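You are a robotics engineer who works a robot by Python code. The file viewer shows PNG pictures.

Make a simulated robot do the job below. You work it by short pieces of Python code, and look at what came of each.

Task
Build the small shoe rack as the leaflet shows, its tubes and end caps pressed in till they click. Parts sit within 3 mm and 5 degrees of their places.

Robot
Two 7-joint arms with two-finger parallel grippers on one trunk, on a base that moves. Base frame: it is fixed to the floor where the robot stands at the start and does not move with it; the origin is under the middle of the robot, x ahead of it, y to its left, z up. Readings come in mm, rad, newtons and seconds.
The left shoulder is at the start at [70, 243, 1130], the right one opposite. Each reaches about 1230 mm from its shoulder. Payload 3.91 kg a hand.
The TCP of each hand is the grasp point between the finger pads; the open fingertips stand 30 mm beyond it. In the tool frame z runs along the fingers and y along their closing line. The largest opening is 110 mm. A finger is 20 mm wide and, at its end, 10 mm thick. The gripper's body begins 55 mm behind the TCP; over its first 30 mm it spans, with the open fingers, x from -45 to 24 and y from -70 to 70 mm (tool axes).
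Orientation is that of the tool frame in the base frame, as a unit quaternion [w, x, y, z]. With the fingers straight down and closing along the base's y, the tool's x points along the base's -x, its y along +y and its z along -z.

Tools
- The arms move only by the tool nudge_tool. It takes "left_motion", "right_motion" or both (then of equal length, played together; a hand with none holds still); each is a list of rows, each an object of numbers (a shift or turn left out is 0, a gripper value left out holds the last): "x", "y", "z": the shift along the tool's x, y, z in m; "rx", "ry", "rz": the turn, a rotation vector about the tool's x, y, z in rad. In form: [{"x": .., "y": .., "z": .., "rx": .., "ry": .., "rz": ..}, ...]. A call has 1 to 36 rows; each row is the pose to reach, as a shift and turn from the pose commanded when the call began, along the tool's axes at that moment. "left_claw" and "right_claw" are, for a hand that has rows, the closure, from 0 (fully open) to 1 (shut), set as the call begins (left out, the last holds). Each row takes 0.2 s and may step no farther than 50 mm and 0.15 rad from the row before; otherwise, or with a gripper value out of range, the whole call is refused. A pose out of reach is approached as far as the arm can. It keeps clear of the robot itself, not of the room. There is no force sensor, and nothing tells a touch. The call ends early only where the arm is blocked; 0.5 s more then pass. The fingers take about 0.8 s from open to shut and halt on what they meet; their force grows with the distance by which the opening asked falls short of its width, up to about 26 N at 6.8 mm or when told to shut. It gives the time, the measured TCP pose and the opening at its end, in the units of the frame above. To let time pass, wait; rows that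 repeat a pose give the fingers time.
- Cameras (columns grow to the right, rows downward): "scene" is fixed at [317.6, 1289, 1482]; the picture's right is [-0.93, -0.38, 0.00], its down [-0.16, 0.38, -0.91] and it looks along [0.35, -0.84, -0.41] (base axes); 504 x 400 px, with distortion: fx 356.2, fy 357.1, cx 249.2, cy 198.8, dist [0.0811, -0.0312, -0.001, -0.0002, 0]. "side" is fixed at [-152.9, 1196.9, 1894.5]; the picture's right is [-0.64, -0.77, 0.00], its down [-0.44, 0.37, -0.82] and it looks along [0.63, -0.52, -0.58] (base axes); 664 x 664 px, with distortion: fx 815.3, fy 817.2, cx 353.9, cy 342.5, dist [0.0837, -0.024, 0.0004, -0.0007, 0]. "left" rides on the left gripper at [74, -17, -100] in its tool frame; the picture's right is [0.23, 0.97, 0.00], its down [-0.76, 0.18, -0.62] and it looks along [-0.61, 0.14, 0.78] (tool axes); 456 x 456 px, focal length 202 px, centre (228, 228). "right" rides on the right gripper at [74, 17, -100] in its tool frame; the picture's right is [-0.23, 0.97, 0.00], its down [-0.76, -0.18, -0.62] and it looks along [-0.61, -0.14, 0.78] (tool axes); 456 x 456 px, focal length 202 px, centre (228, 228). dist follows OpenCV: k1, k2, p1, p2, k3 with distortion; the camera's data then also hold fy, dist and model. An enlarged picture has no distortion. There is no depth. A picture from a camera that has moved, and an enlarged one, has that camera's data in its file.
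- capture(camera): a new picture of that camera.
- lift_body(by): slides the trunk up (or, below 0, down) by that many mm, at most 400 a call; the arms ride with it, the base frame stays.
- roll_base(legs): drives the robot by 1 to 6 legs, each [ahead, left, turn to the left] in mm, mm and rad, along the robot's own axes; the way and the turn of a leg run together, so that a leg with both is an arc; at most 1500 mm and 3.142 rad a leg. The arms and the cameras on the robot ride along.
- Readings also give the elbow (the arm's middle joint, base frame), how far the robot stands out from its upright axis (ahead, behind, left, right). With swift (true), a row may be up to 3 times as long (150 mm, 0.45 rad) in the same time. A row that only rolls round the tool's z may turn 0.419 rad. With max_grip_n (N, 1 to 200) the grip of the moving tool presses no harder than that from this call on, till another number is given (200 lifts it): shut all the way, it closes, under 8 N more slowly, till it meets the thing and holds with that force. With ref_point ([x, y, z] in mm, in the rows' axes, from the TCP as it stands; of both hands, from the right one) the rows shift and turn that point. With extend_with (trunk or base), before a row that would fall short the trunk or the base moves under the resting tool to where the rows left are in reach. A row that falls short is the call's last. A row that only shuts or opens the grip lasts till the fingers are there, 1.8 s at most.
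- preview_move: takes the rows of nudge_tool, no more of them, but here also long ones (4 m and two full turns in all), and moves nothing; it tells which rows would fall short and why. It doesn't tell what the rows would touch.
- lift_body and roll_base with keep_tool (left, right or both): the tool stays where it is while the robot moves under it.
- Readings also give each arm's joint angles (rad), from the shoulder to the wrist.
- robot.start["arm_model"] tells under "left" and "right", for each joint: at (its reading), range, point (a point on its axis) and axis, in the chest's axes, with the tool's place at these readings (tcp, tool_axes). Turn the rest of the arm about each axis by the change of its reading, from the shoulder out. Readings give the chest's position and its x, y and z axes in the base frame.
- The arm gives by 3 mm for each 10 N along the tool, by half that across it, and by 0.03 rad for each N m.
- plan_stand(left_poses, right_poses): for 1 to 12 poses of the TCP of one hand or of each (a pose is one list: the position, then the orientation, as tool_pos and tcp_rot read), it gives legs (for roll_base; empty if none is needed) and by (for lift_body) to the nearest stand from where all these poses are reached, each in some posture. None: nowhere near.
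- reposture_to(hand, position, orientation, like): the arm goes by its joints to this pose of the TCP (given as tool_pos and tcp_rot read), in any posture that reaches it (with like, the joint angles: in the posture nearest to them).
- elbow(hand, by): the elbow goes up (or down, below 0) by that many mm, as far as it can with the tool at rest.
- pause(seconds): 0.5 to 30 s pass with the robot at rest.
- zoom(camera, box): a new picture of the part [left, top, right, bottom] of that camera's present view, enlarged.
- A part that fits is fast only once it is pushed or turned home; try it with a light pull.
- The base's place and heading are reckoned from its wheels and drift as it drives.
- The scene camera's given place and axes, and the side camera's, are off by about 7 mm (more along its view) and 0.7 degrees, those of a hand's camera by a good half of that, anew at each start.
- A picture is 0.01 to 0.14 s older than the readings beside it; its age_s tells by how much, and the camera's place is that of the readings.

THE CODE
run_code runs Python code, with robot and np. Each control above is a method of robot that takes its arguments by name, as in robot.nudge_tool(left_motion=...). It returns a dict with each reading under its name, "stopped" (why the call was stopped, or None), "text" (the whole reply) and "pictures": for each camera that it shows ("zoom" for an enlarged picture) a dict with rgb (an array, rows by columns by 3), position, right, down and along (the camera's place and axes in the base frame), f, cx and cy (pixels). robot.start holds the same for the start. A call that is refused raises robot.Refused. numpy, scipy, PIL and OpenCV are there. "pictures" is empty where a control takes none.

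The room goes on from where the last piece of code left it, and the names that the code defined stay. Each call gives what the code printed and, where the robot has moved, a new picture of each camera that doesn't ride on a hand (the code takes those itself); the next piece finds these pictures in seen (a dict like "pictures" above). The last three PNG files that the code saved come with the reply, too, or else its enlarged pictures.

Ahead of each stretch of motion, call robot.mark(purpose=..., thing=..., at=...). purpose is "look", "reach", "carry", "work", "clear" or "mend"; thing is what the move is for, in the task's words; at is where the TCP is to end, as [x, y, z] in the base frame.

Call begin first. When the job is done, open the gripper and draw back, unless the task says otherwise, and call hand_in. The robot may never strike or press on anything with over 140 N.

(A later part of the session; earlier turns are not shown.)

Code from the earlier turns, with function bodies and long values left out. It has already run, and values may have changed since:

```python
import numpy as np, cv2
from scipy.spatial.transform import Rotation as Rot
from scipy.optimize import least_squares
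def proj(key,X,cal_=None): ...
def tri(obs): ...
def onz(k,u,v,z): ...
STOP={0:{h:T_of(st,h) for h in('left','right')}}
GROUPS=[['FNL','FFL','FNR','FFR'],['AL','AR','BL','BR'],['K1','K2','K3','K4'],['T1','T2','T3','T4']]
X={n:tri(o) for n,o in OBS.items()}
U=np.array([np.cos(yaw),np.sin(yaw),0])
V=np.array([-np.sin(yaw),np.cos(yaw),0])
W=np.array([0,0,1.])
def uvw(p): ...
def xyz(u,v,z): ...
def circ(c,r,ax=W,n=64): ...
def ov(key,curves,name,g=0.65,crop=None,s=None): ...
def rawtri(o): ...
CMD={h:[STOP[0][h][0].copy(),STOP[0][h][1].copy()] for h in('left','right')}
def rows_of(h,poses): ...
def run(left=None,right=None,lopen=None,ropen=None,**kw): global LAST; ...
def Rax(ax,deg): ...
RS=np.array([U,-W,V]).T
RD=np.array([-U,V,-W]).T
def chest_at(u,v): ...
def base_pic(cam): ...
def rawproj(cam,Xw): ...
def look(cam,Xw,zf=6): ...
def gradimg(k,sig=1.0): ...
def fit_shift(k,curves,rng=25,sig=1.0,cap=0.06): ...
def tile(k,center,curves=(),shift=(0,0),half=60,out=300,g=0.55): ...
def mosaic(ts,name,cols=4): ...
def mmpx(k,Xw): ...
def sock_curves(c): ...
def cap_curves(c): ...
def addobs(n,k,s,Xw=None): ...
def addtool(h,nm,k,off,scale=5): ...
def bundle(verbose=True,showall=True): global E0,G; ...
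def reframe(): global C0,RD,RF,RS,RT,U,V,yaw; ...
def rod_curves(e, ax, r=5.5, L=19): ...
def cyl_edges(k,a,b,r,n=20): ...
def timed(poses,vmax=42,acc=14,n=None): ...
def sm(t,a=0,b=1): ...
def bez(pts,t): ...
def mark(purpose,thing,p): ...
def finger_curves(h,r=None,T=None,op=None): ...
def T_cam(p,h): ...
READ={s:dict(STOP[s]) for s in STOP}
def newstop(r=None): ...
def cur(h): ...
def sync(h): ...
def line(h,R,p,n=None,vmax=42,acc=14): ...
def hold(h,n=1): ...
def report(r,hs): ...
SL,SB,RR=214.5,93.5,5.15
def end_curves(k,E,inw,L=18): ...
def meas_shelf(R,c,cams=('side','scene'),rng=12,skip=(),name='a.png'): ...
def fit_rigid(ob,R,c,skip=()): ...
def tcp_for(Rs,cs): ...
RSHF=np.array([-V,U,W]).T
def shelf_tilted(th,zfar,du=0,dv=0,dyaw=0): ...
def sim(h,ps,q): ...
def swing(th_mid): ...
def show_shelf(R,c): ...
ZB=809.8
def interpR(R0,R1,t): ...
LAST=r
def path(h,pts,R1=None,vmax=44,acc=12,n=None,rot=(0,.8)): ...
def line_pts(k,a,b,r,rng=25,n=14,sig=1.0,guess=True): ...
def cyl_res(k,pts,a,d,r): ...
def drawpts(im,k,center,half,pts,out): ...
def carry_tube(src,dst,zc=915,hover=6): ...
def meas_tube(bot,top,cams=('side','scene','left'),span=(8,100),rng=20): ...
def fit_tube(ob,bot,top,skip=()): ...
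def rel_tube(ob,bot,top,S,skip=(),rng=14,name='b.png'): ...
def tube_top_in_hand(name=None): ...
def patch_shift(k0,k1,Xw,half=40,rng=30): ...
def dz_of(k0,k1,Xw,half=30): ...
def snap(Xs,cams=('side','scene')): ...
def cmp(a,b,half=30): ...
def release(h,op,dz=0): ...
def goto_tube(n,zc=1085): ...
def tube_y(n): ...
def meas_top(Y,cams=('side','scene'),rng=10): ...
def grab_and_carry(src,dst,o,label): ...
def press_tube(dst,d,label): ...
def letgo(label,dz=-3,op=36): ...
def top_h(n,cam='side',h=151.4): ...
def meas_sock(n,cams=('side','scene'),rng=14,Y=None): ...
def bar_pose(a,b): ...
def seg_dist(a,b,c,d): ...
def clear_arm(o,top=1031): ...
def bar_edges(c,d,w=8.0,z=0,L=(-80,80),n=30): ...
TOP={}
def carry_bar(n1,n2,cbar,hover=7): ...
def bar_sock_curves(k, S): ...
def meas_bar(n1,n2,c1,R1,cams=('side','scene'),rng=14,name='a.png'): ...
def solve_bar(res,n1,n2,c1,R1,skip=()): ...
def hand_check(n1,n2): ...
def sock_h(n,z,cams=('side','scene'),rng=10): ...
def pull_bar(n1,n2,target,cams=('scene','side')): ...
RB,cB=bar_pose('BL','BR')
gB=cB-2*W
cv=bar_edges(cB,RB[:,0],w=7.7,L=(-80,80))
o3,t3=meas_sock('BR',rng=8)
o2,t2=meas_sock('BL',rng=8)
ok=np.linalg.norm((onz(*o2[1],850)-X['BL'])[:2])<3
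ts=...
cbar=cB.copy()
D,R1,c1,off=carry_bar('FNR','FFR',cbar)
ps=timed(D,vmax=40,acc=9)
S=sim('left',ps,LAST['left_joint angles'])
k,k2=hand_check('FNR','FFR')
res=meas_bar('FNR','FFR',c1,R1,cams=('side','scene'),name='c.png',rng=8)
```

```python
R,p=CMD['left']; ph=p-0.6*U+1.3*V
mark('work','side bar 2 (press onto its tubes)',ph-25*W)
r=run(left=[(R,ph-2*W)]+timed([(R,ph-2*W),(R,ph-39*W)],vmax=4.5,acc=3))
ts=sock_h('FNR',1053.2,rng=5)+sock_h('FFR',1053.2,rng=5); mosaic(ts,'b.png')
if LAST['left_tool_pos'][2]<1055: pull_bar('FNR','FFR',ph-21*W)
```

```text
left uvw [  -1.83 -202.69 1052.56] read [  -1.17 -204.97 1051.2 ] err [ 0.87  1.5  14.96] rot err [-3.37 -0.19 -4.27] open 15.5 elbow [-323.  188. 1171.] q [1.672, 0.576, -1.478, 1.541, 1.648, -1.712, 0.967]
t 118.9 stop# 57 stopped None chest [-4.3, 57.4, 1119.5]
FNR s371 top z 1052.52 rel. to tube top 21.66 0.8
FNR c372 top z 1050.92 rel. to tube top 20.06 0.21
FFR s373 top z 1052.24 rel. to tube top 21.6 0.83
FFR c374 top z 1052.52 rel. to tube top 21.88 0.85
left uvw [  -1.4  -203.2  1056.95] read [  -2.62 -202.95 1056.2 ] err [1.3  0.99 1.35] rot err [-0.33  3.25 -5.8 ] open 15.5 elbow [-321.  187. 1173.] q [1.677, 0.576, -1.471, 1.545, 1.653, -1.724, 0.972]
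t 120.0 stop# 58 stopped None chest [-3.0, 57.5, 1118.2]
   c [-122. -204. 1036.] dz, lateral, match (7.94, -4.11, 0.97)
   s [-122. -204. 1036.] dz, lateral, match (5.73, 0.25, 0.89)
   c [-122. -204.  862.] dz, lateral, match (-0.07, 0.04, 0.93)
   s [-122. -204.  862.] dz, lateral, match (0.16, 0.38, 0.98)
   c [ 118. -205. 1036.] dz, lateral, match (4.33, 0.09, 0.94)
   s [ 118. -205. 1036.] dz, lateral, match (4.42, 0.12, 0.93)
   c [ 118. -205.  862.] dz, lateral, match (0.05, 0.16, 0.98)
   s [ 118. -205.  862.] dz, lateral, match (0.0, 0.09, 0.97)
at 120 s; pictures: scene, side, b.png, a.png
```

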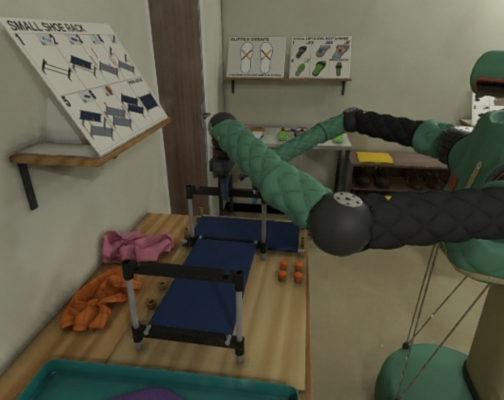

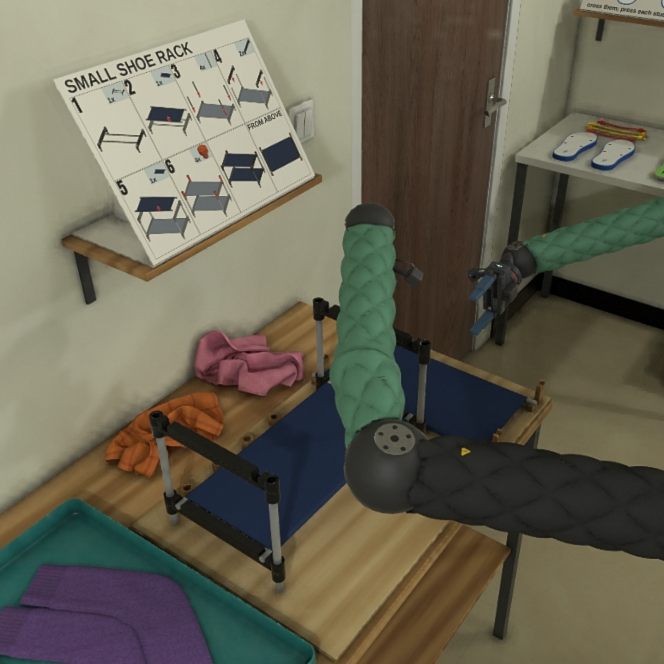

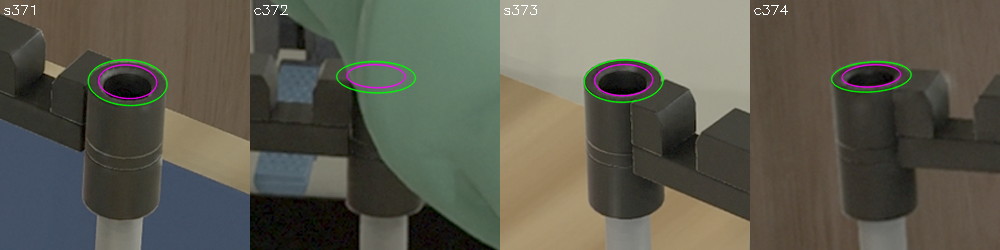

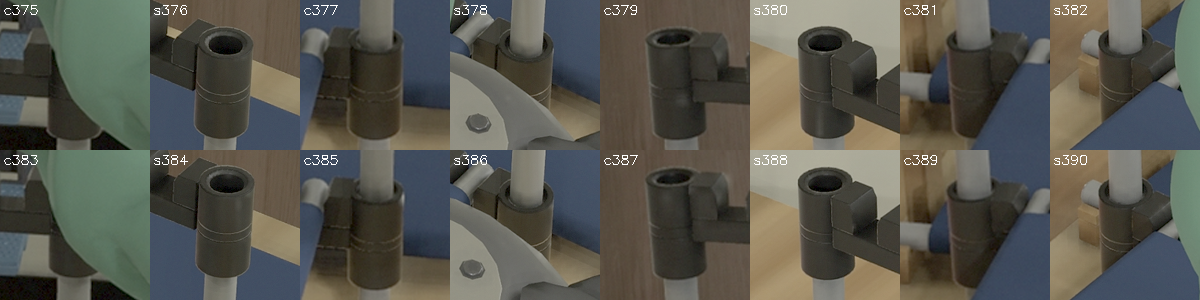

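```python
mark('work','side bar 2 (seat it)',ph-25*W)
r=run(left=line('left',R,ph-27*W,n=2))
mark('clear','side bar 2',xyz(-420,250,1080))
r=run(left=hold('left'),lopen=40)
Rl=Rax(W,.27)@np.array([U,V,W]).T; cl=xyz(-41.5,-343.5,828)
ob=meas_shelf(Rl,cl,cams=('side','scene','right'),rng=7)
```

```text
left uvw [  -1.84 -204.02 1051.44] read [  -1.5 -202.2 1050.8] err [0.86 0.17 1.84] rot err [ 1.06 -0.31 -4.66] open 15.5 elbow [-322.  190. 1171.] q [1.67, 0.576, -1.471, 1.548, 1.644, -1.717, 0.974]
t 120.8 stop# 59 stopped None chest [-3.1, 57.6, 1118.3]
left uvw [  -1.98 -205.09 1049.66] read [  -2.45 -204.33 1049.3 ] err [ 0.72 -0.9   0.06] rot err [-0.15  1.8  -4.72] open 40.4 elbow [-320.  189. 1170.] q [1.67, 0.576, -1.473, 1.548, 1.642, -1.717, 0.974]
t 121.3 stop# 60 stopped None chest [-2.8, 57.6, 1118.2]
s391 [214.5  93.5   0. ] [0.81 0.57] 0.65
c392 [214.5  93.5   0. ] [0.7  0.82] 0.71
s393 [214.5 -93.5   0. ] [-2.09 -2.5 ] 0.19
c394 [214.5 -93.5   0. ] [-0.73  0.87] 0.7
s395 [-214.5   93.5    0. ] [ 2.49 -2.49] 0.17
c396 [-214.5   93.5    0. ] [0.22 0.62] 0.79
r397 [-214.5   93.5    0. ] [ 2.08 -0.08] 0.5
s398 [-214.5  -93.5    0. ] [0.77 0.37] 0.8
c399 [-214.5  -93.5    0. ] [ 4.73 -5.11] 0.68
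r400 [-214.5  -93.5    0. ] [2.35 1.51] 0.72
at 121 s; pictures: scene, side, a.png
```

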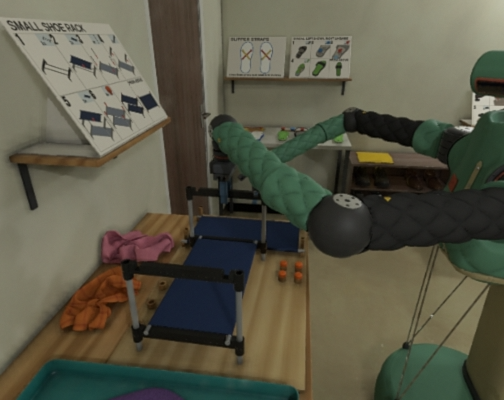

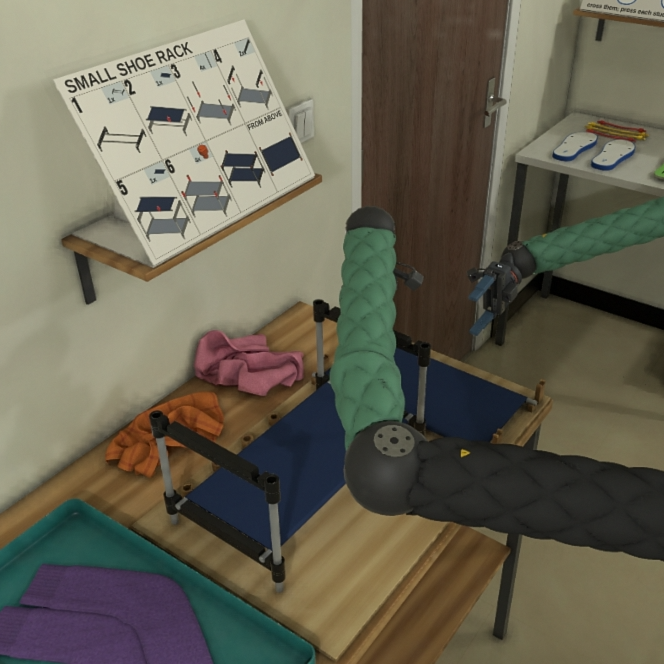

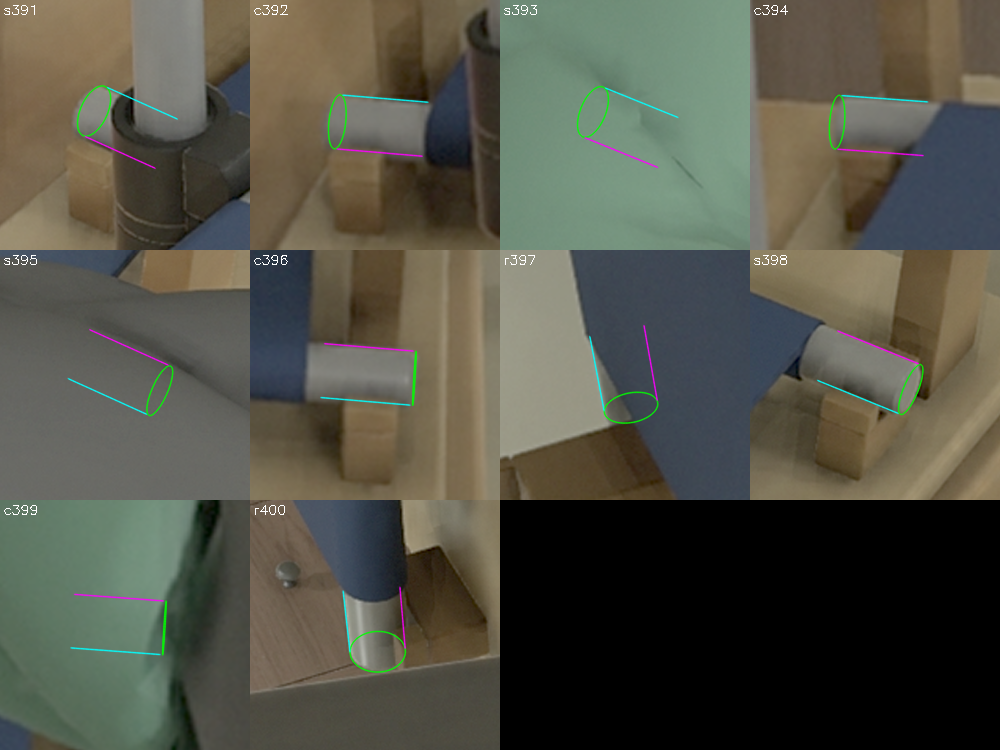

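```python
Rl,cl=fit_rigid(ob,Rl,cl,skip=('s393','s395','r397','c399','r400')); show_shelf(Rl,cl)
R,p=CMD['left']; up=p+48*W; lp=xyz(-420,230,1080)
DL=[(R,p+(up-p)*t) for t in np.linspace(0,1,8)[:-1]]+[(interpR(R,RD,t),bez([up,up+35*W,xyz(-250,30,1130),lp],t)) for t in np.linspace(0,1,80)]
psL=timed(DL,vmax=44,acc=10); n=len(psL)
S=sim('left',psL,LAST['left_joint angles']); print([round(clear_arm(o,1054)) for o in S],S[-1][0],S[-1][2])
Rr,pr=cur('right'); print(uvw(pr),uvw(CMD['right'][1]),np.array([U,V,W])@Rot.from_matrix(Rr@CMD['right'][0].T).as_rotvec()*1e3)
avg=np.mean([STOP[s]['right'][1] for s in range(40,61)]+[READ[s]['right'][1] for s in range(40,61)],0); print(uvw(avg))
CMD['right'][1]=avg.copy()
RP=Rax(W,.27)@Rax(U,-11)@RS; pre=xyz(-41.7,-484,841)
psR=path('right',[xyz(-41.7,-570,870),xyz(-41.7,-535,846),pre],RP,n=n,acc=10)
print([uvw(p).round() for R,p in psR])
mark('reach','second shelf panel',xyz(-41.7,-448.7,838))
r=run(left=psL,right=psR,ropen=24)
k=look('right',xyz(-41,-450,822),zf=4); 
Ra=Rl[:,0]; rodc=cl-Rl[:,1]*SB
ov(k,finger_curves('right',T=cur('right'))+cyl_edges(k,rodc-100*Ra,rodc+100*Ra,6.0)+[np.array([xyz(u,-498.5,ZB) for u in(-100,60)]),np.array([xyz(u,-456,ZB) for u in(-100,60)])],'a.png',g=.45)
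k1=look('side',pre); ov(k1,finger_curves('right',T=cur('right')),'b.png')
```

```text
res [ 0.1  0.1  0.1 -0.2  0.1  0.   0.   0.  -0.4 -0.1]
[ 172.1  -249.79  826.81]
[ 174.45 -436.78  826.51]
[-256.86 -255.17  824.63]
[-254.51 -442.16  824.33]
[201, 212, 231, 239, 244, 251, 260, 269, 280, 291, 301, 310, 318, 323, 330, 341, 352, 362, 368, 371] [ 1.72  1.73 -1.38  2.28  1.78 -1.84  0.57] [-842.74  459.64 1132.06]
[ -43.33 -577.62  903.2 ] [ -41.3 -575.   905. ] [ 2.82  2.79 -1.08]
[ -42.74 -576.49  904.3 ]
[array([ -43., -576.,  904.]), array([ -43., -576.,  902.]), array([ -43., -575.,  899.]), array([ -42., -574.,  895.]), array([ -42., -572.,  890.]), array([ -42., -569.,  884.]), array([ -42., -564.,  878.]), array([ -42., -558.,  871.]), array([ -42., -551.,  864.]), array([ -42., -541.,  858.]), array([ -42., -531.,  853.]), array([ -42., -522.,  849.]), array([ -42., -513.,  846.]), array([ -42., -506.,  844.]), array([ -42., -499.,  843.]), array([ -42., -494.,  842.]), array([ -42., -490.,  842.]), array([ -42., -487.,  841.]), array([ -42., -485.,  841.]), array([ -42., -484.,  841.])]
left uvw [-420.01  231.29 1081.43] read [-421.63  230.22 1080.2 ] err [-0.01  1.29  1.43] rot err [-5.42 -1.62 -1.68] open 40.4 elbow [-846.  462. 1122.] q [1.689, 1.735, -1.314, 2.292, 1.808, -1.855, 0.59]
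right uvw [ -40.66 -482.02  842.77] read [ -40.79 -481.71  842.  ] err [1.04 1.98 1.77] rot err [ 4.9  -0.4  -1.36] open 23.8 elbow [-414. -948. 1087.] q [1.511, 0.857, -1.936, 1.571, 0.08, 0.833, -0.393]
t 126.5 stop# 61 stopped None chest [-8.0, 61.3, 1119.2]
at 126 s; pictures: scene, side, a.png, b.png
```

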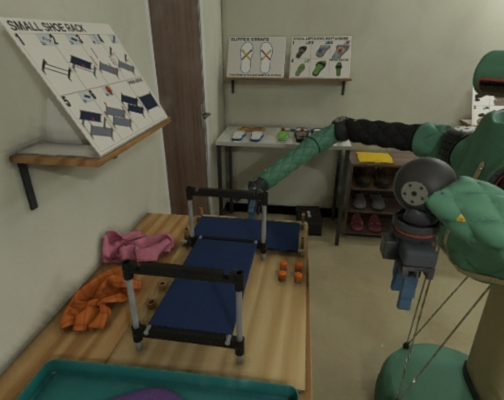

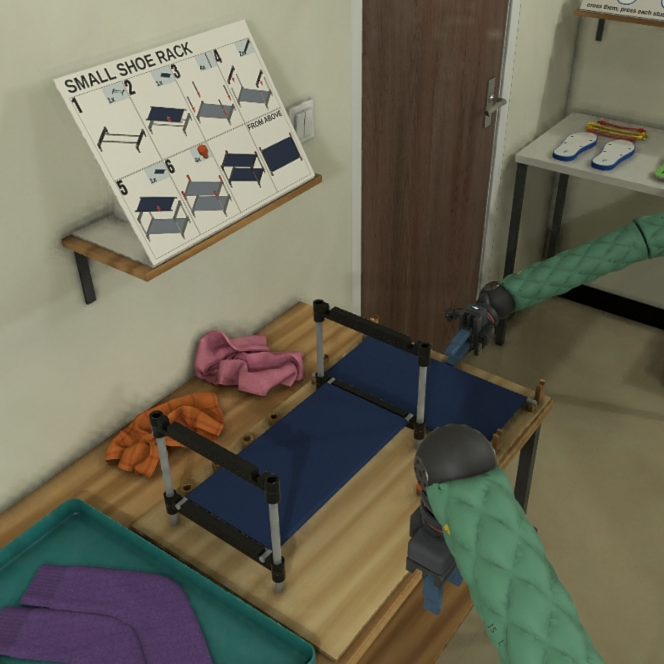

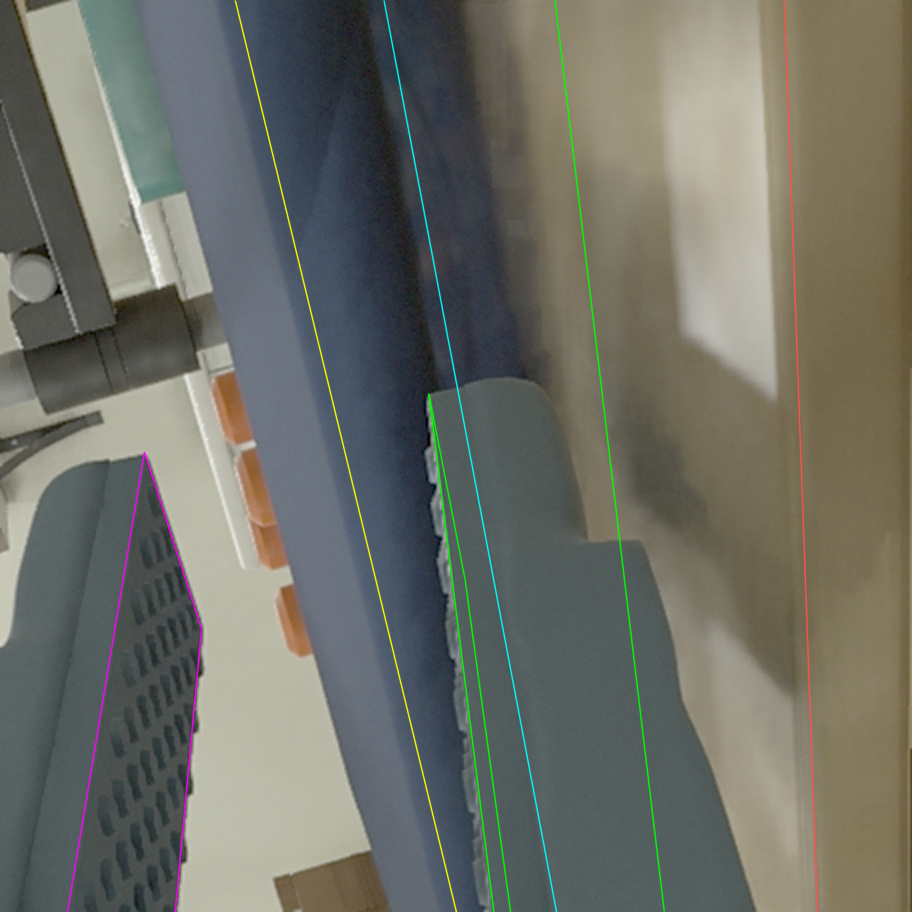

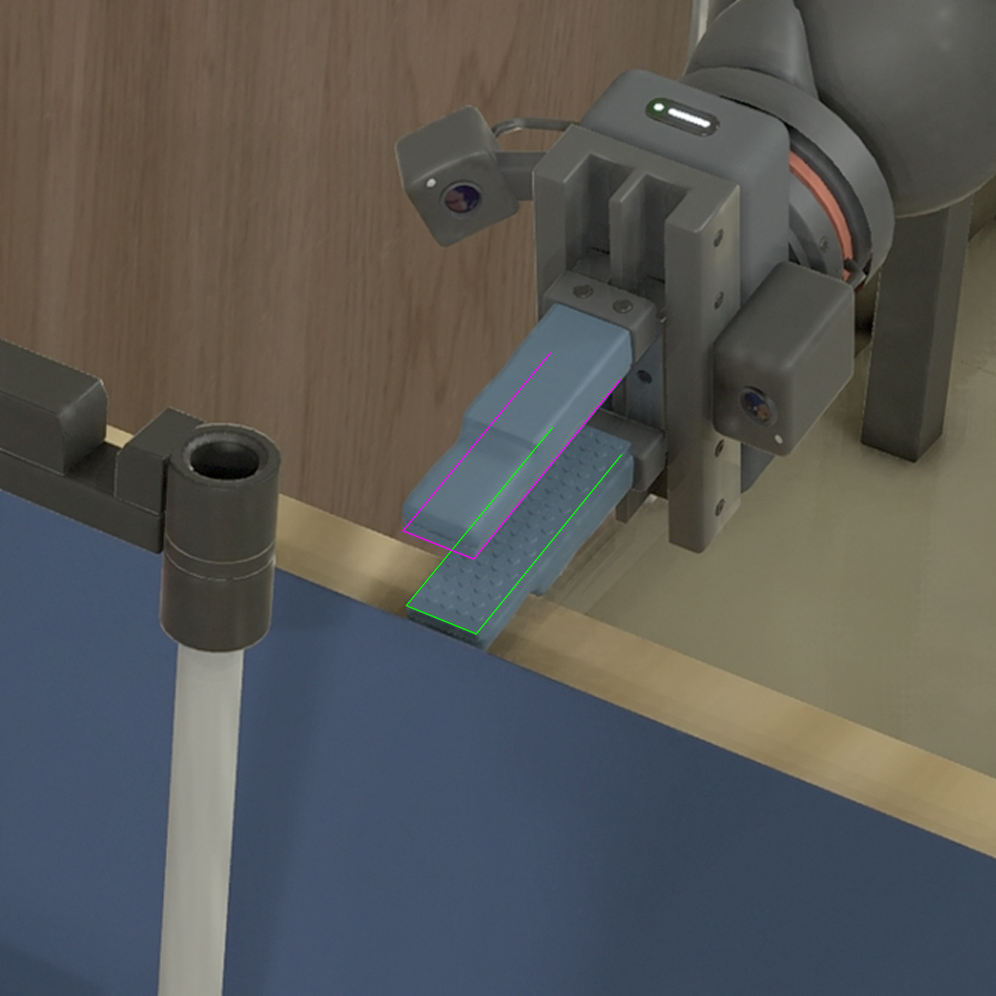

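```python
R,p=CMD['right']
ps=path('right',[p-4.2*W+2*V,p-4.2*W+4*V,p-4.2*W+8*V,p-4.2*W+33.5*V],vmax=7,acc=4)
print([(uvw(q)-uvw(p)).round(1) for R_,q in ps])
r=run(right=ps)
cl=xyz(-41.5,-343.5,828); Rl=Rax(W,.27)@np.array([U,V,W]).T; rodc=cl-Rl[:,1]*SB; Ra=Rl[:,0]
k=look('right',xyz(-41,-436,824),zf=4); 
ov(k,finger_curves('right',T=cur('right'))+cyl_edges(k,rodc-100*Ra,rodc+100*Ra,6.0),'a.png',g=.45,s=1.5)
ob=meas_shelf(Rl,cl,cams=('side','scene'),rng=7,name='b.png')
```

```text
[array([-0. ,  1. , -1.7]), array([-0. ,  5.9, -3.9]), array([-0. , 12.6, -4.2]), array([ 0. , 19.3, -4.2]), array([-0. , 26. , -4.2]), array([-0. , 31.5, -4.2]), array([-0. , 33.5, -4.2])]
right uvw [ -41.57 -450.7   837.58] read [ -40.94 -449.69  837.3 ] err [ 0.13 -0.2   0.78] rot err [ 4.18 -0.68 -1.73] open 23.9 elbow [-399. -935. 1076.] q [1.496, 0.822, -1.918, 1.578, 0.08, 0.785, -0.389]
t 128.1 stop# 62 stopped None chest [-7.9, 61.4, 1119.2]
s404 [214.5  93.5   0. ] [-1.03  0.81] 0.66
c405 [214.5  93.5   0. ] [-1.17  1.47] 0.69
s406 [214.5 -93.5   0. ] [ 1.74 -2.81] 0.6
c407 [214.5 -93.5   0. ] [-0.33 -1.67] 0.75
s408 [-214.5   93.5    0. ] [ 2.09 -2.49] 0.32
c409 [-214.5   93.5    0. ] [-0.17  1.34] 0.8
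s410 [-214.5  -93.5    0. ] [ 0.13 -1.28] 0.8
c411 [-214.5  -93.5    0. ] [-3.26  5.11] 0.77
at 128 s; pictures: scene, side, a.png, b.png
```

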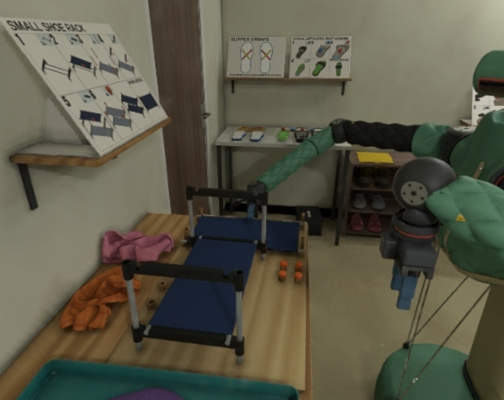

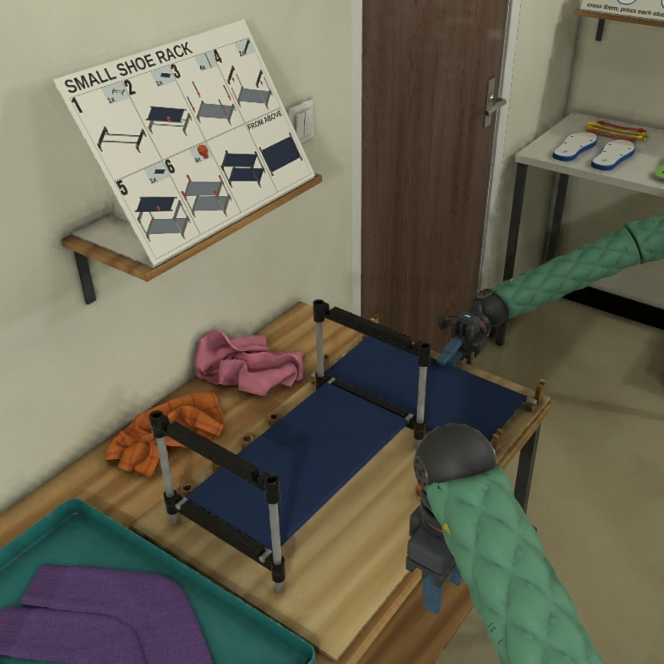

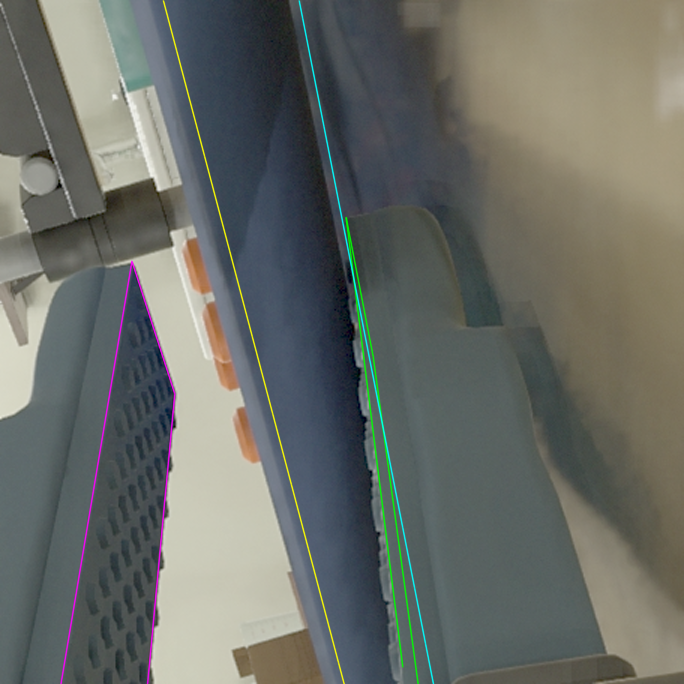

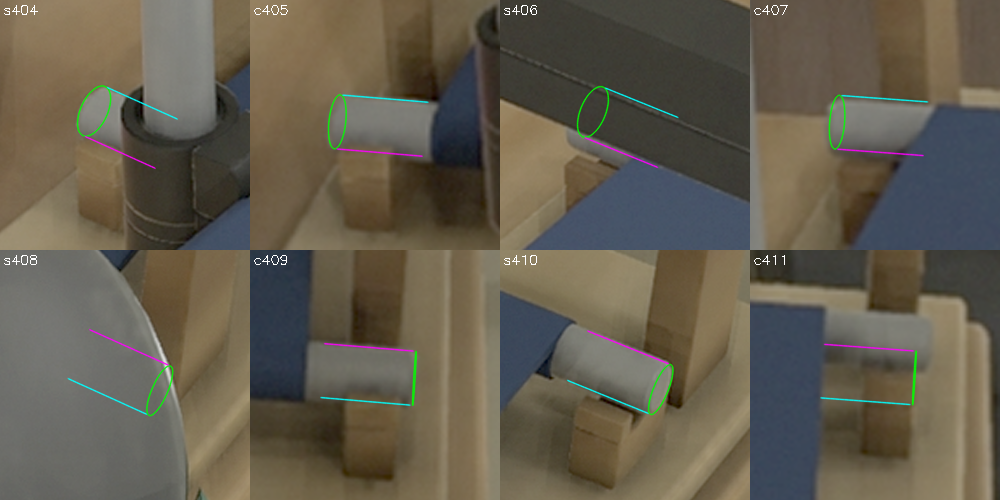

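```python
R,p=CMD['right']
mark('reach','second shelf panel (raise its edge and pinch)',p+30*W+12*V)
r=run(right=path('right',[p+12*W+1*V,p+30*W+12*V],vmax=8,acc=4))
r=run(right=hold('right'),ropen=0)
k=look('right',cur('right')[1]+cur('right')[0]@[0,0,10],zf=4); ov(k,finger_curves('right',T=cur('right')),'a.png',g=.45,s=1.5)
Rl=Rax(W,.27)@Rax(U,-11.7)@np.array([U,V,W]).T; cl=xyz(-41.5,-249,828)-Rl[:,1]*SB
ob=meas_shelf(Rl,cl,cams=('side','scene'),rng=7,name='b.png')
```

```text
right uvw [ -41.77 -437.06  866.29] read [ -40.32 -436.65  867.1 ] err [-0.07  1.44 -0.51] rot err [ 3.35 -0.68 -2.5 ] open 23.9 elbow [-398. -933. 1095.] q [1.541, 0.819, -1.925, 1.607, 0.087, 0.763, -0.356]
t 130.0 stop# 63 stopped None chest [-7.6, 60.4, 1117.7]
right uvw [ -41.78 -436.74  866.71] read [ -40.34 -436.33  867.5 ] err [-0.08  1.76 -0.09] rot err [ 2.91  0.17 -2.65] open 11.9 elbow [-398. -935. 1092.] q [1.541, 0.819, -1.925, 1.607, 0.086, 0.763, -0.354]
t 130.6 stop# 64 stopped None chest [-7.7, 60.2, 1117.8]
s413 [214.5  93.5   0. ] [-0.28  0.35] 0.66
c414 [214.5  93.5   0. ] [0.12 0.82] 0.73
s415 [214.5 -93.5   0. ] [-1.2  -2.21] 0.36
c416 [214.5 -93.5   0. ] [-1.97 -0.59] 0.79
s417 [-214.5   93.5    0. ] [ 2.49 -2.43] 0.26
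c418 [-214.5   93.5    0. ] [-0.11  1.01] 0.78
s419 [-214.5  -93.5    0. ] [ 0.4  -1.13] 0.81
c420 [-214.5  -93.5    0. ] [ 0.44 -0.69] 1.0
at 131 s; pictures: scene, side, a.png, b.png
```

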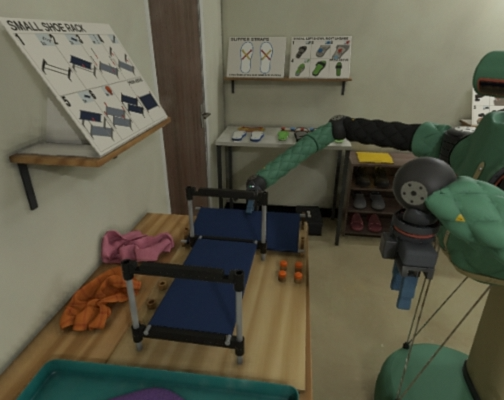

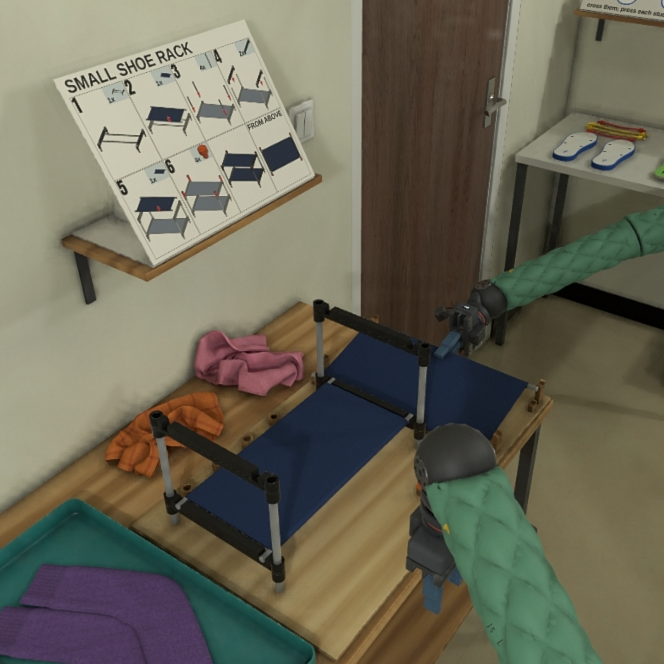

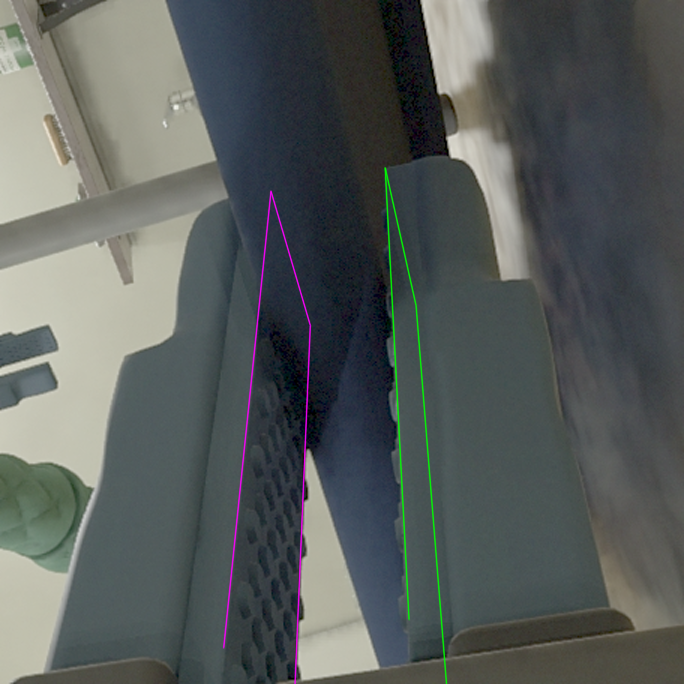

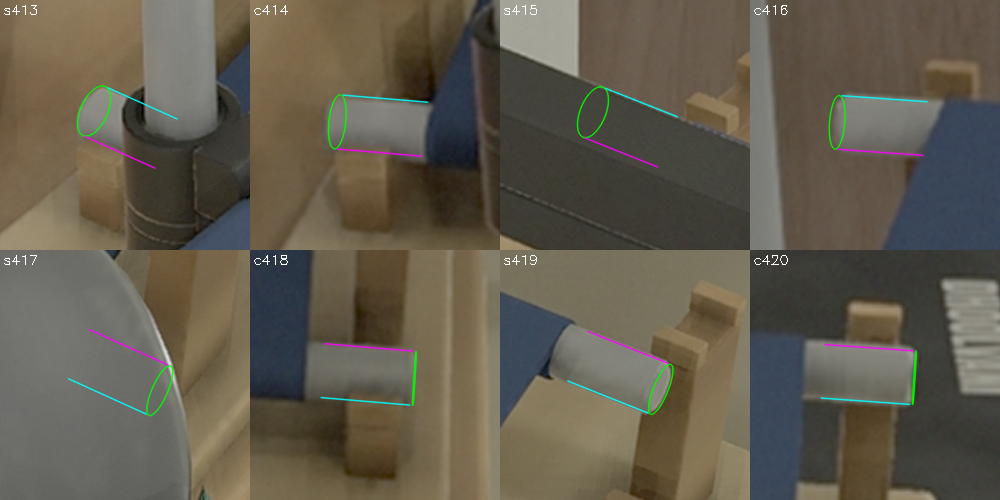

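```python
Rl,cl=fit_rigid(ob,Rl,cl,skip=('s415','s417')); show_shelf(Rl,cl)
UP={};ts=[]
for n in GROUPS[0]:
    S=TOP[n].copy(); S[2]=1053.5
    o,t=meas_sock(n,Y=S,rng=8); ts+=t; UP[n]=tri(o); print('  ->',uvw(UP[n]))
mosaic(ts,'a.png',4)
```

```text
res [ 0.1  0.4 -0.1 -0.   0.9 -0.4  0.2 -0.3 -0.4  0.2 -1.1  0. ]
[ 172.77 -247.33  827.51]
[ 174.53 -430.01  867.45]
[-256.2  -251.79  826.  ]
[-254.44 -434.47  865.93]
FNL s421 [-119.2   206.04 1053.5 ] 0.8
FNL c422 [-118.59  204.57 1053.5 ] 0.84
  -> [-119.11  206.03 1054.1 ]
FFL s423 [ 120.26  204.54 1053.5 ] 0.8
FFL c424 [ 120.69  203.15 1053.5 ] 0.78
  -> [ 119.2   205.4  1054.94]
FNR s425 [-123.29 -202.44 1053.5 ] 0.78
FNR c426 [-122.35 -203.63 1053.5 ] 0.9
  -> [-122.66 -203.18 1053.31]
FFR s427 [ 115.8  -204.44 1053.5 ] 0.8
FFR c428 [ 116.21 -203.71 1053.5 ] 0.84
  -> [ 116.84 -205.68 1052.57]
at 131 s; pictures: a.png
```

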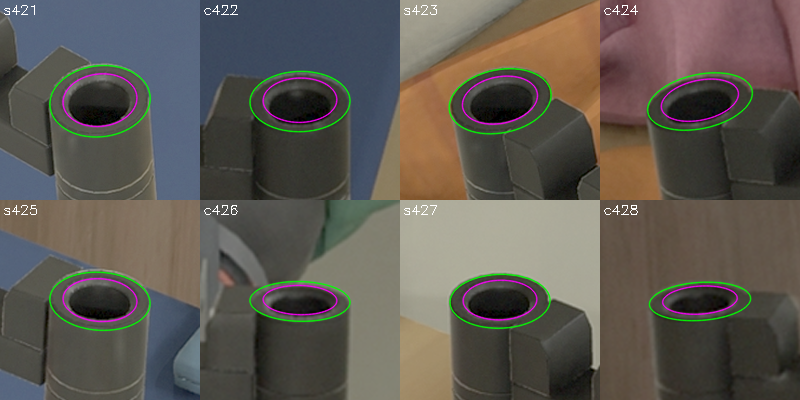

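```python
Rc,pc=CMD['right']; HR=Rc.T@Rl; Hc=Rc.T@(cl-pc); print(Hc)
def shelf_top(z,th=0): return Rax(W,-0.4)@Rax(U,0.2)@Rax(V,th)@RSHF, xyz(-1.4,0.6,z)
Re,ce=shelf_top(1073)
B0=np.array([U,V,W]).T; e0=Rot.from_matrix(Rl@(Rax(U,-12.3)@B0).T).as_rotvec(); e1=Rot.from_matrix(Re@RSHF.T).as_rotvec()
DSH=[(Rl,cl+50*W*t) for t in np.linspace(0,1,8)[:-1]]; c50=cl+50*W
for t in np.linspace(0,1,140):
    th=12.3*(1-sm(t,0.05,.45)*0.45)*(1-sm(t,.55,.95))
    R=Rot.from_rotvec(e0*(1-t)+e1*t).as_matrix()@Rax(W,-90*sm(t,.22,.95))@Rax(U,-th)@B0
    c=bez([c50,xyz(-42,-365,1030),xyz(-42,-385,1190),xyz(-45,-330,1130),xyz(-40,-40,1130),xyz(-5,0,1115),ce],t); DSH.append((R,c))
rack=[]
for v in(-205,205):
    rack+=[xyz(u,v,1046) for u in np.linspace(-122,122,25)]+[xyz(u,v,z) for u in(-122,120) for z in np.linspace(860,1046,20)]
rack=np.array(rack)
def box_clear(R,c,half,pts): l=np.abs((pts-c)@R)-half; return np.linalg.norm(np.maximum(l,0),axis=1).min()
D=[tcp_for(R,c) for R,c in DSH]
print('shelf clearance',[round(box_clear(R,c,np.array([SL,SB+6,6]),rack)-11) for R,c in DSH[::7]])
print('hand clearance',[round(box_clear(R,p+R@[25,0,-130],np.array([70,56,75]),rack)-11) for R,p in D[::7]])
ps=timed(D,vmax=38,acc=8); print(len(ps))
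S=sim('right',ps,LAST['right_joint angles'])
for (R_,p_),o in list(zip(ps,S))[::2]+[(ps[-1],S[-1])]: print(uvw(p_).round(),o[0],o[2].round(),o[3].round(),round(clear_arm(o,1054)))
print(robot.preview_move(right_motion=rows_of('right',ps))['text'])
```

```text
[ 1.32  1.09 99.63]
shelf clearance [34, 25, 32, 38, 40, 39, 36, 30, 32, 44, 51, 55, 55, 54, 53, 50, 47, 42, 37, 29, 19]
hand clearance [268, 268, 273, 279, 286, 291, 290, 279, 258, 228, 191, 148, 104, 68, 43, 27, 21, 49, 79, 99, 107]
25
[ -42. -438.  871.] [ 1.53  0.8  -1.93  1.58  0.08  0.77 -0.36] [-391. -928. 1097.] [ -41. -625.  907.] 427
[ -42. -438.  902.] [ 1.57  0.81 -1.93  1.6   0.08  0.77 -0.32] [-394. -933. 1115.] [ -41. -625.  939.] 427
[ -42. -446.  963.] [ 1.66  0.84 -1.94  1.64  0.08  0.77 -0.24] [-404. -943. 1148.] [ -41. -633.  999.] 435
[ -43. -454. 1035.] [ 1.75  0.86 -1.94  1.66  0.08  0.79 -0.16] [-417. -953. 1182.] [ -42. -641. 1068.] 443
[ -48. -438. 1105.] [ 1.81  0.87 -1.9   1.72  0.13  0.7  -0.1 ] [-425. -957. 1205.] [ -58. -626. 1128.] 432
[ -70. -385. 1132.] [ 1.81  0.88 -1.84  1.9   0.19  0.29 -0.1 ] [-428. -960. 1206.] [-125. -566. 1150.] 373
[ -90. -323. 1139.] [ 1.75  0.82 -1.73  2.03  0.19 -0.16 -0.08] [-402. -936. 1192.] [-187. -486. 1157.] 306
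[-105. -254. 1139.] [ 1.71  0.68 -1.67  2.1   0.15 -0.63 -0.01] [-351. -876. 1184.] [-238. -389. 1156.] 241
[-115. -182. 1133.] [ 1.68  0.48 -1.65  2.09  0.11 -1.05  0.05] [-297. -780. 1180.] [-276. -281. 1147.] 197
[-118. -110. 1123.] [ 1.66  0.26 -1.65  1.98  0.08 -1.39  0.09] [-261. -667. 1172.] [-298. -170. 1131.] 192
[-113.  -41. 1107.] [ 1.63  0.05 -1.67  1.81  0.05 -1.64  0.11] [-251. -557. 1159.] [-302.  -61. 1108.] 180
[-104.   -1. 1087.] [ 1.61 -0.06 -1.7   1.67  0.02 -1.73  0.13] [-255. -495. 1144.] [-294.    0. 1083.] 167
[-101.    3. 1072.] [ 1.59 -0.07 -1.71  1.65  0.01 -1.73  0.14] [-255. -489. 1136.] [-291.    5. 1067.] 161
[-101.    3. 1072.] [ 1.59 -0.07 -1.71  1.65  0.01 -1.73  0.14] [-255. -489. 1136.] [-291.    5. 1067.] 161
every row is in reach
at 131 s; pictures: scene, side
```

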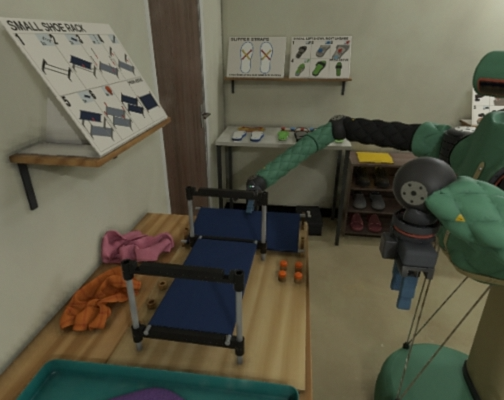

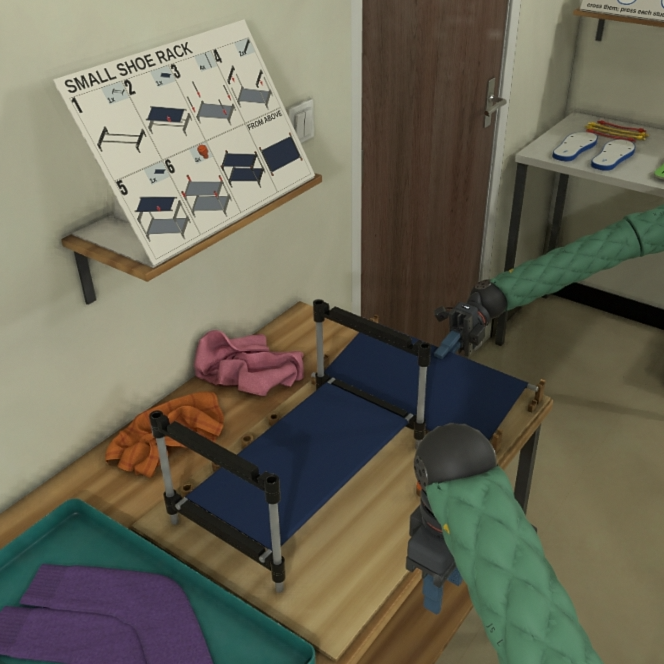

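```python
DSH=[(Rl,cl+50*W*t) for t in np.linspace(0,1,8)[:-1]]
for t in np.linspace(0,1,140):
    th=12.3*(1-sm(t,0.05,.45)*0.45)*(1-sm(t,.55,.95))
    R=Rot.from_rotvec(e0*(1-t)+e1*t).as_matrix()@Rax(W,-90*sm(t,.22,.95))@Rax(U,-th)@B0
    c=bez([c50,xyz(-42,-365,1030),xyz(-42,-390,1195),xyz(-45,-330,1145),xyz(-40,-40,1150),xyz(-5,0,1125),ce],t); DSH.append((R,c))
D=[tcp_for(R,c) for R,c in DSH]; ps=timed(D,vmax=38,acc=8)
print(min(box_clear(R,p+R@[25,0,-130],np.array([70,56,75]),rack)-11 for R,p in D))
mark('carry','shelf panel (step 5)',ps[-1][1])
r=run(right=ps)
ob=meas_shelf(Re,ce-2*W,cams=('side','scene'),rng=14)
Rs2,cs2=fit_rigid(ob,Re,ce-2*W); show_shelf(Rs2,cs2)
```

```text
28.457782587071364
right uvw [ -99.89    3.95 1072.65] read [-100.51    2.86 1075.3 ] err [1.12 0.84 0.87] rot err [ 3.37  1.04 -1.61] open 12.0 elbow [-256. -491. 1150.] q [1.639, -0.058, -1.712, 1.684, 0.049, -1.751, 0.166]
t 136.8 stop# 65 stopped None chest [-8.5, 65.6, 1118.9]
s429 [214.5  93.5   0. ] [-1.19  4.  ] 0.24
c430 [214.5  93.5   0. ] [-4.69  7.81] 0.69
s431 [214.5 -93.5   0. ] [-4.   -1.97] 0.75
c432 [214.5 -93.5   0. ] [-3.61 -1.68] 0.68
s433 [-214.5   93.5    0. ] [1.04 3.53] 0.61
c434 [-214.5   93.5    0. ] [-0.27  5.1 ] 0.75
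s435 [-214.5  -93.5    0. ] [-1.13 -1.99] 0.79
c436 [-214.5  -93.5    0. ] [ 1.02 -4.27] 0.84
res [-3.   1.7  0.9 -0.8  0.6 -0.3 -0.2  0.3 -1.8  0.8  0.3 -0.6  0.9 -1.  -0.9  0.7]
[  94.27 -212.33 1063.29]
[ -92.55 -212.93 1071.66]
[  93.09  216.64 1067.89]
[ -93.72  216.04 1076.26]
at 137 s; pictures: scene, side, a.png
```

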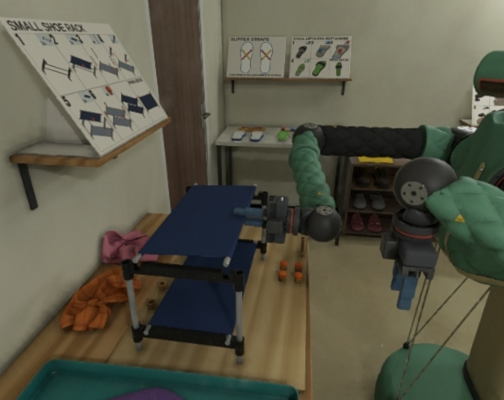

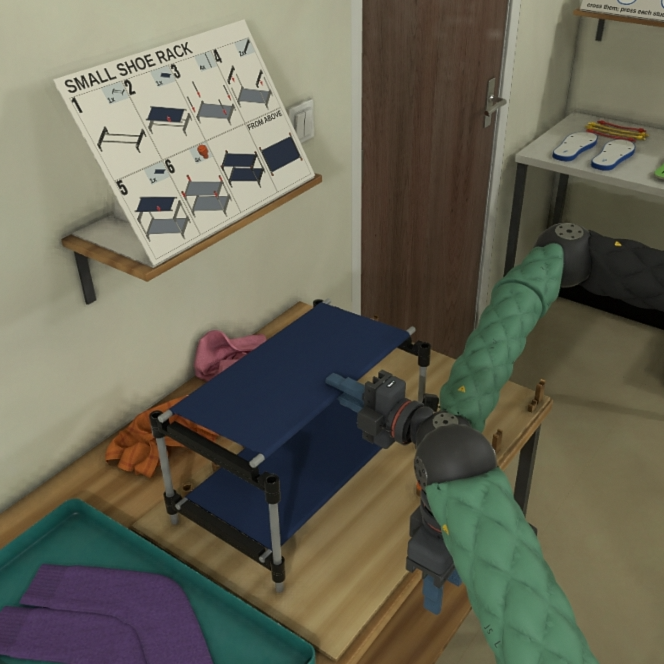

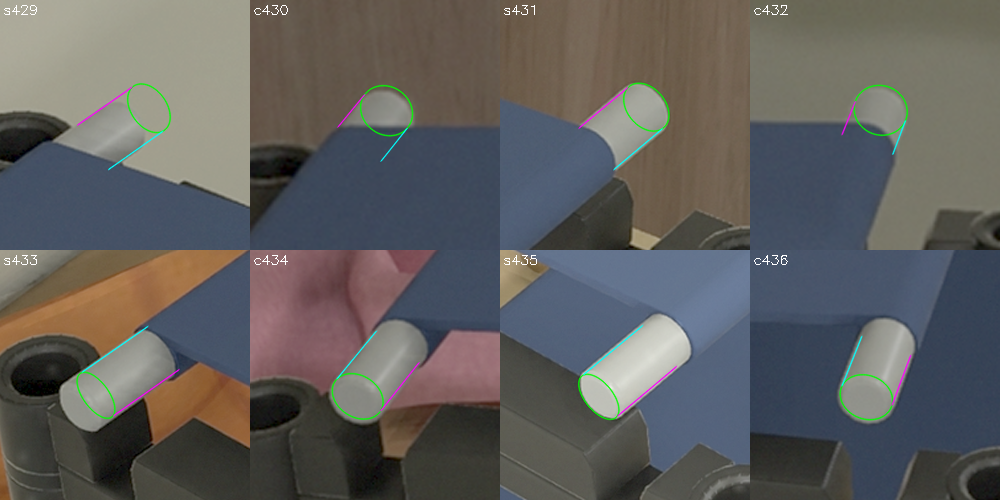

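```python
Rs2,cs2=fit_rigid(ob,Re,ce-2*W,skip=('s429','s433')); show_shelf(Rs2,cs2)
ob=meas_shelf(Rs2,cs2,cams=('side','scene'),rng=3)
Rs2,cs2=fit_rigid(ob,Rs2,cs2); show_shelf(Rs2,cs2)
```

```text
res [ 0.4 -0.1 -0.4 -0.  -0.1  0.   0.1 -0.  -0.  -0.6  0.1  0.4]
[  93.68 -208.78 1063.99]
[ -93.09 -209.93 1073.15]
[  91.33  220.17 1069.77]
[ -95.44  219.03 1078.94]
s437 [214.5  93.5   0. ] [-0.31  0.69] 0.52
c438 [214.5  93.5   0. ] [-0.68  0.1 ] 0.69
s439 [214.5 -93.5   0. ] [0.24 0.09] 0.76
c440 [214.5 -93.5   0. ] [-0.05 -0.15] 0.68
s441 [-214.5   93.5    0. ] [-0.25  0.81] 0.82
c442 [-214.5   93.5    0. ] [-0.14  0.37] 0.81
s443 [-214.5  -93.5    0. ] [-0.02  0.59] 0.8
c444 [-214.5  -93.5    0. ] [-0.   -0.36] 0.85
res [-0.1 -0.3  0.5  0.3 -0.5 -0.1  0.   0.1 -0.  -0.2  0.2  0.1 -0.1 -0.4  0.2  0.4]
[  93.62 -208.09 1063.89]
[ -93.13 -209.37 1073.49]
[  90.97  220.86 1069.69]
[ -95.77  219.58 1079.29]
at 137 s; pictures: a.png
```

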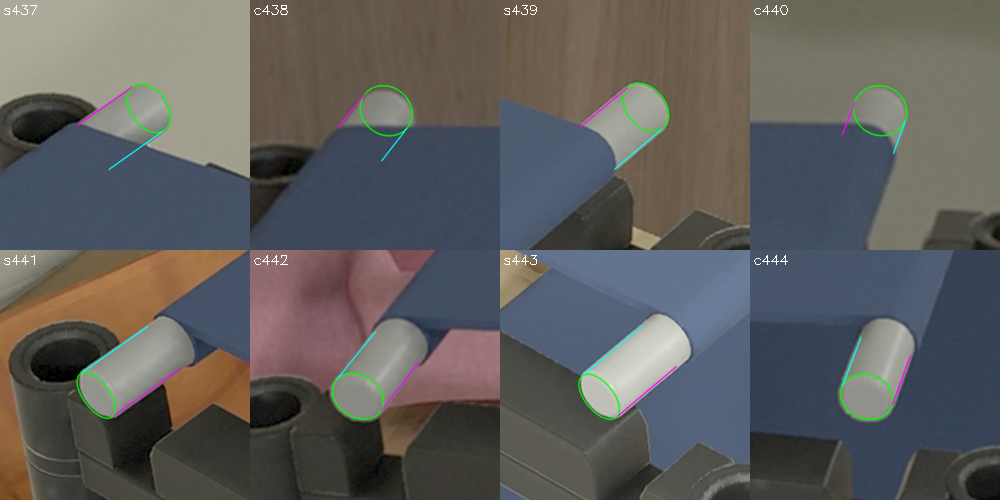

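```python
def fit_rigid2(ob,R,c,zprior,sz=0.6,skip=()):
    ob=[o for o in ob if o[1] not in skip]
    def f(x):
        R_=Rot.from_rotvec(x[3:]*1e-3).as_matrix()@R
        return np.concatenate([(proj(k,c+x[:3]+R_@l)-uv)*mmpx(k,c+R@l) for l,k,uv,v in ob]+[x*0.002]+[[0.35*((c+x[:3]+R_@l)[2]-z)/sz] for l,z in zprior])
    s=least_squares(f,np.zeros(6)); print('res',s.fun.round(1))
    return Rot.from_rotvec(s.x[3:]*1e-3).as_matrix()@R,c+s.x[:3]
Rs2,cs2=fit_rigid2(ob,Rs2,cs2,[(np.array([0,-SB,0]),1074.0)]); show_shelf(Rs2,cs2)
Rt,ct=shelf_top(1045.2); print('target'); show_shelf(Rt,ct)
```

```text
res [ 0.1 -0.4  0.4  0.3 -0.5 -0.  -0.2  0.3  0.3 -0.3  0.2  0.2  0.1 -0.3  0.   0.7  0.  -0.  -0.  -0.  -0.  -0.   1. ]
[  93.94 -208.69 1063.57]
[ -92.82 -209.95 1072.95]
[  91.32  220.27 1069.18]
[ -95.44  219.   1078.56]
target
[  90.6  -214.55 1044.45]
[ -96.4  -213.24 1044.45]
[  93.6   214.44 1045.95]
[ -93.4   215.75 1045.95]
at 137 s; pictures: none, as the robot has not moved
```

```python
cs2b=cs2-0.6*V
Rc,pc=CMD['right']; HR=Rc.T@Rs2; Hc=Rc.T@(cs2b-pc)
wp=[tcp_for(*shelf_top(z,0.6)) for z in(1066,1046)]
D=[tuple(CMD['right'])]+wp
ps=timed(D[:2],n=3)+timed(D[1:],vmax=6,acc=4)
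mark('carry','shelf panel (step 5)',ps[-1][1])
r=run(right=ps)
Re,ce=shelf_top(1046,0.3)
ob=meas_shelf(Re,ce,rng=5)
Rs3,cs3=fit_rigid(ob,Re,ce); show_shelf(Rs3,cs3)
```

```text
right uvw [-102.07    1.48 1045.05] read [-101.92    0.54 1044.7 ] err [-0.45  1.    2.3 ] rot err [ 2.51 -0.61 -0.99] open 11.9 elbow [-251. -490. 1139.] q [1.628, -0.066, -1.765, 1.679, 0.005, -1.773, 0.199]
t 138.7 stop# 66 stopped None chest [-8.9, 65.7, 1115.2]
s445 [214.5  93.5   0. ] [-1.89  0.35] 0.55
c446 [214.5  93.5   0. ] [-0.   -1.47] 0.71
s447 [214.5 -93.5   0. ] [ 0.45 -1.75] 0.63
c448 [214.5 -93.5   0. ] [ 1.34 -1.39] 0.78
s449 [-214.5   93.5    0. ] [ 0.93 -0.39] 0.78
c450 [-214.5   93.5    0. ] [-0.07 -0.55] 0.85
s451 [-214.5  -93.5    0. ] [ 0.96 -0.74] 0.77
c452 [-214.5  -93.5    0. ] [ 0.17 -1.1 ] 0.91
res [ 2.2 -1.3  0.1  0.4 -0.1  0.3 -1.3 -0.2 -0.4  0.   0.5  0.  -0.3 -0.1  0.3  0.1]
[  90.64 -215.07 1045.65]
[ -96.35 -213.92 1047.15]
[  93.29  213.92 1046.55]
[ -93.7   215.07 1048.04]
at 139 s; pictures: scene, side, a.png
```

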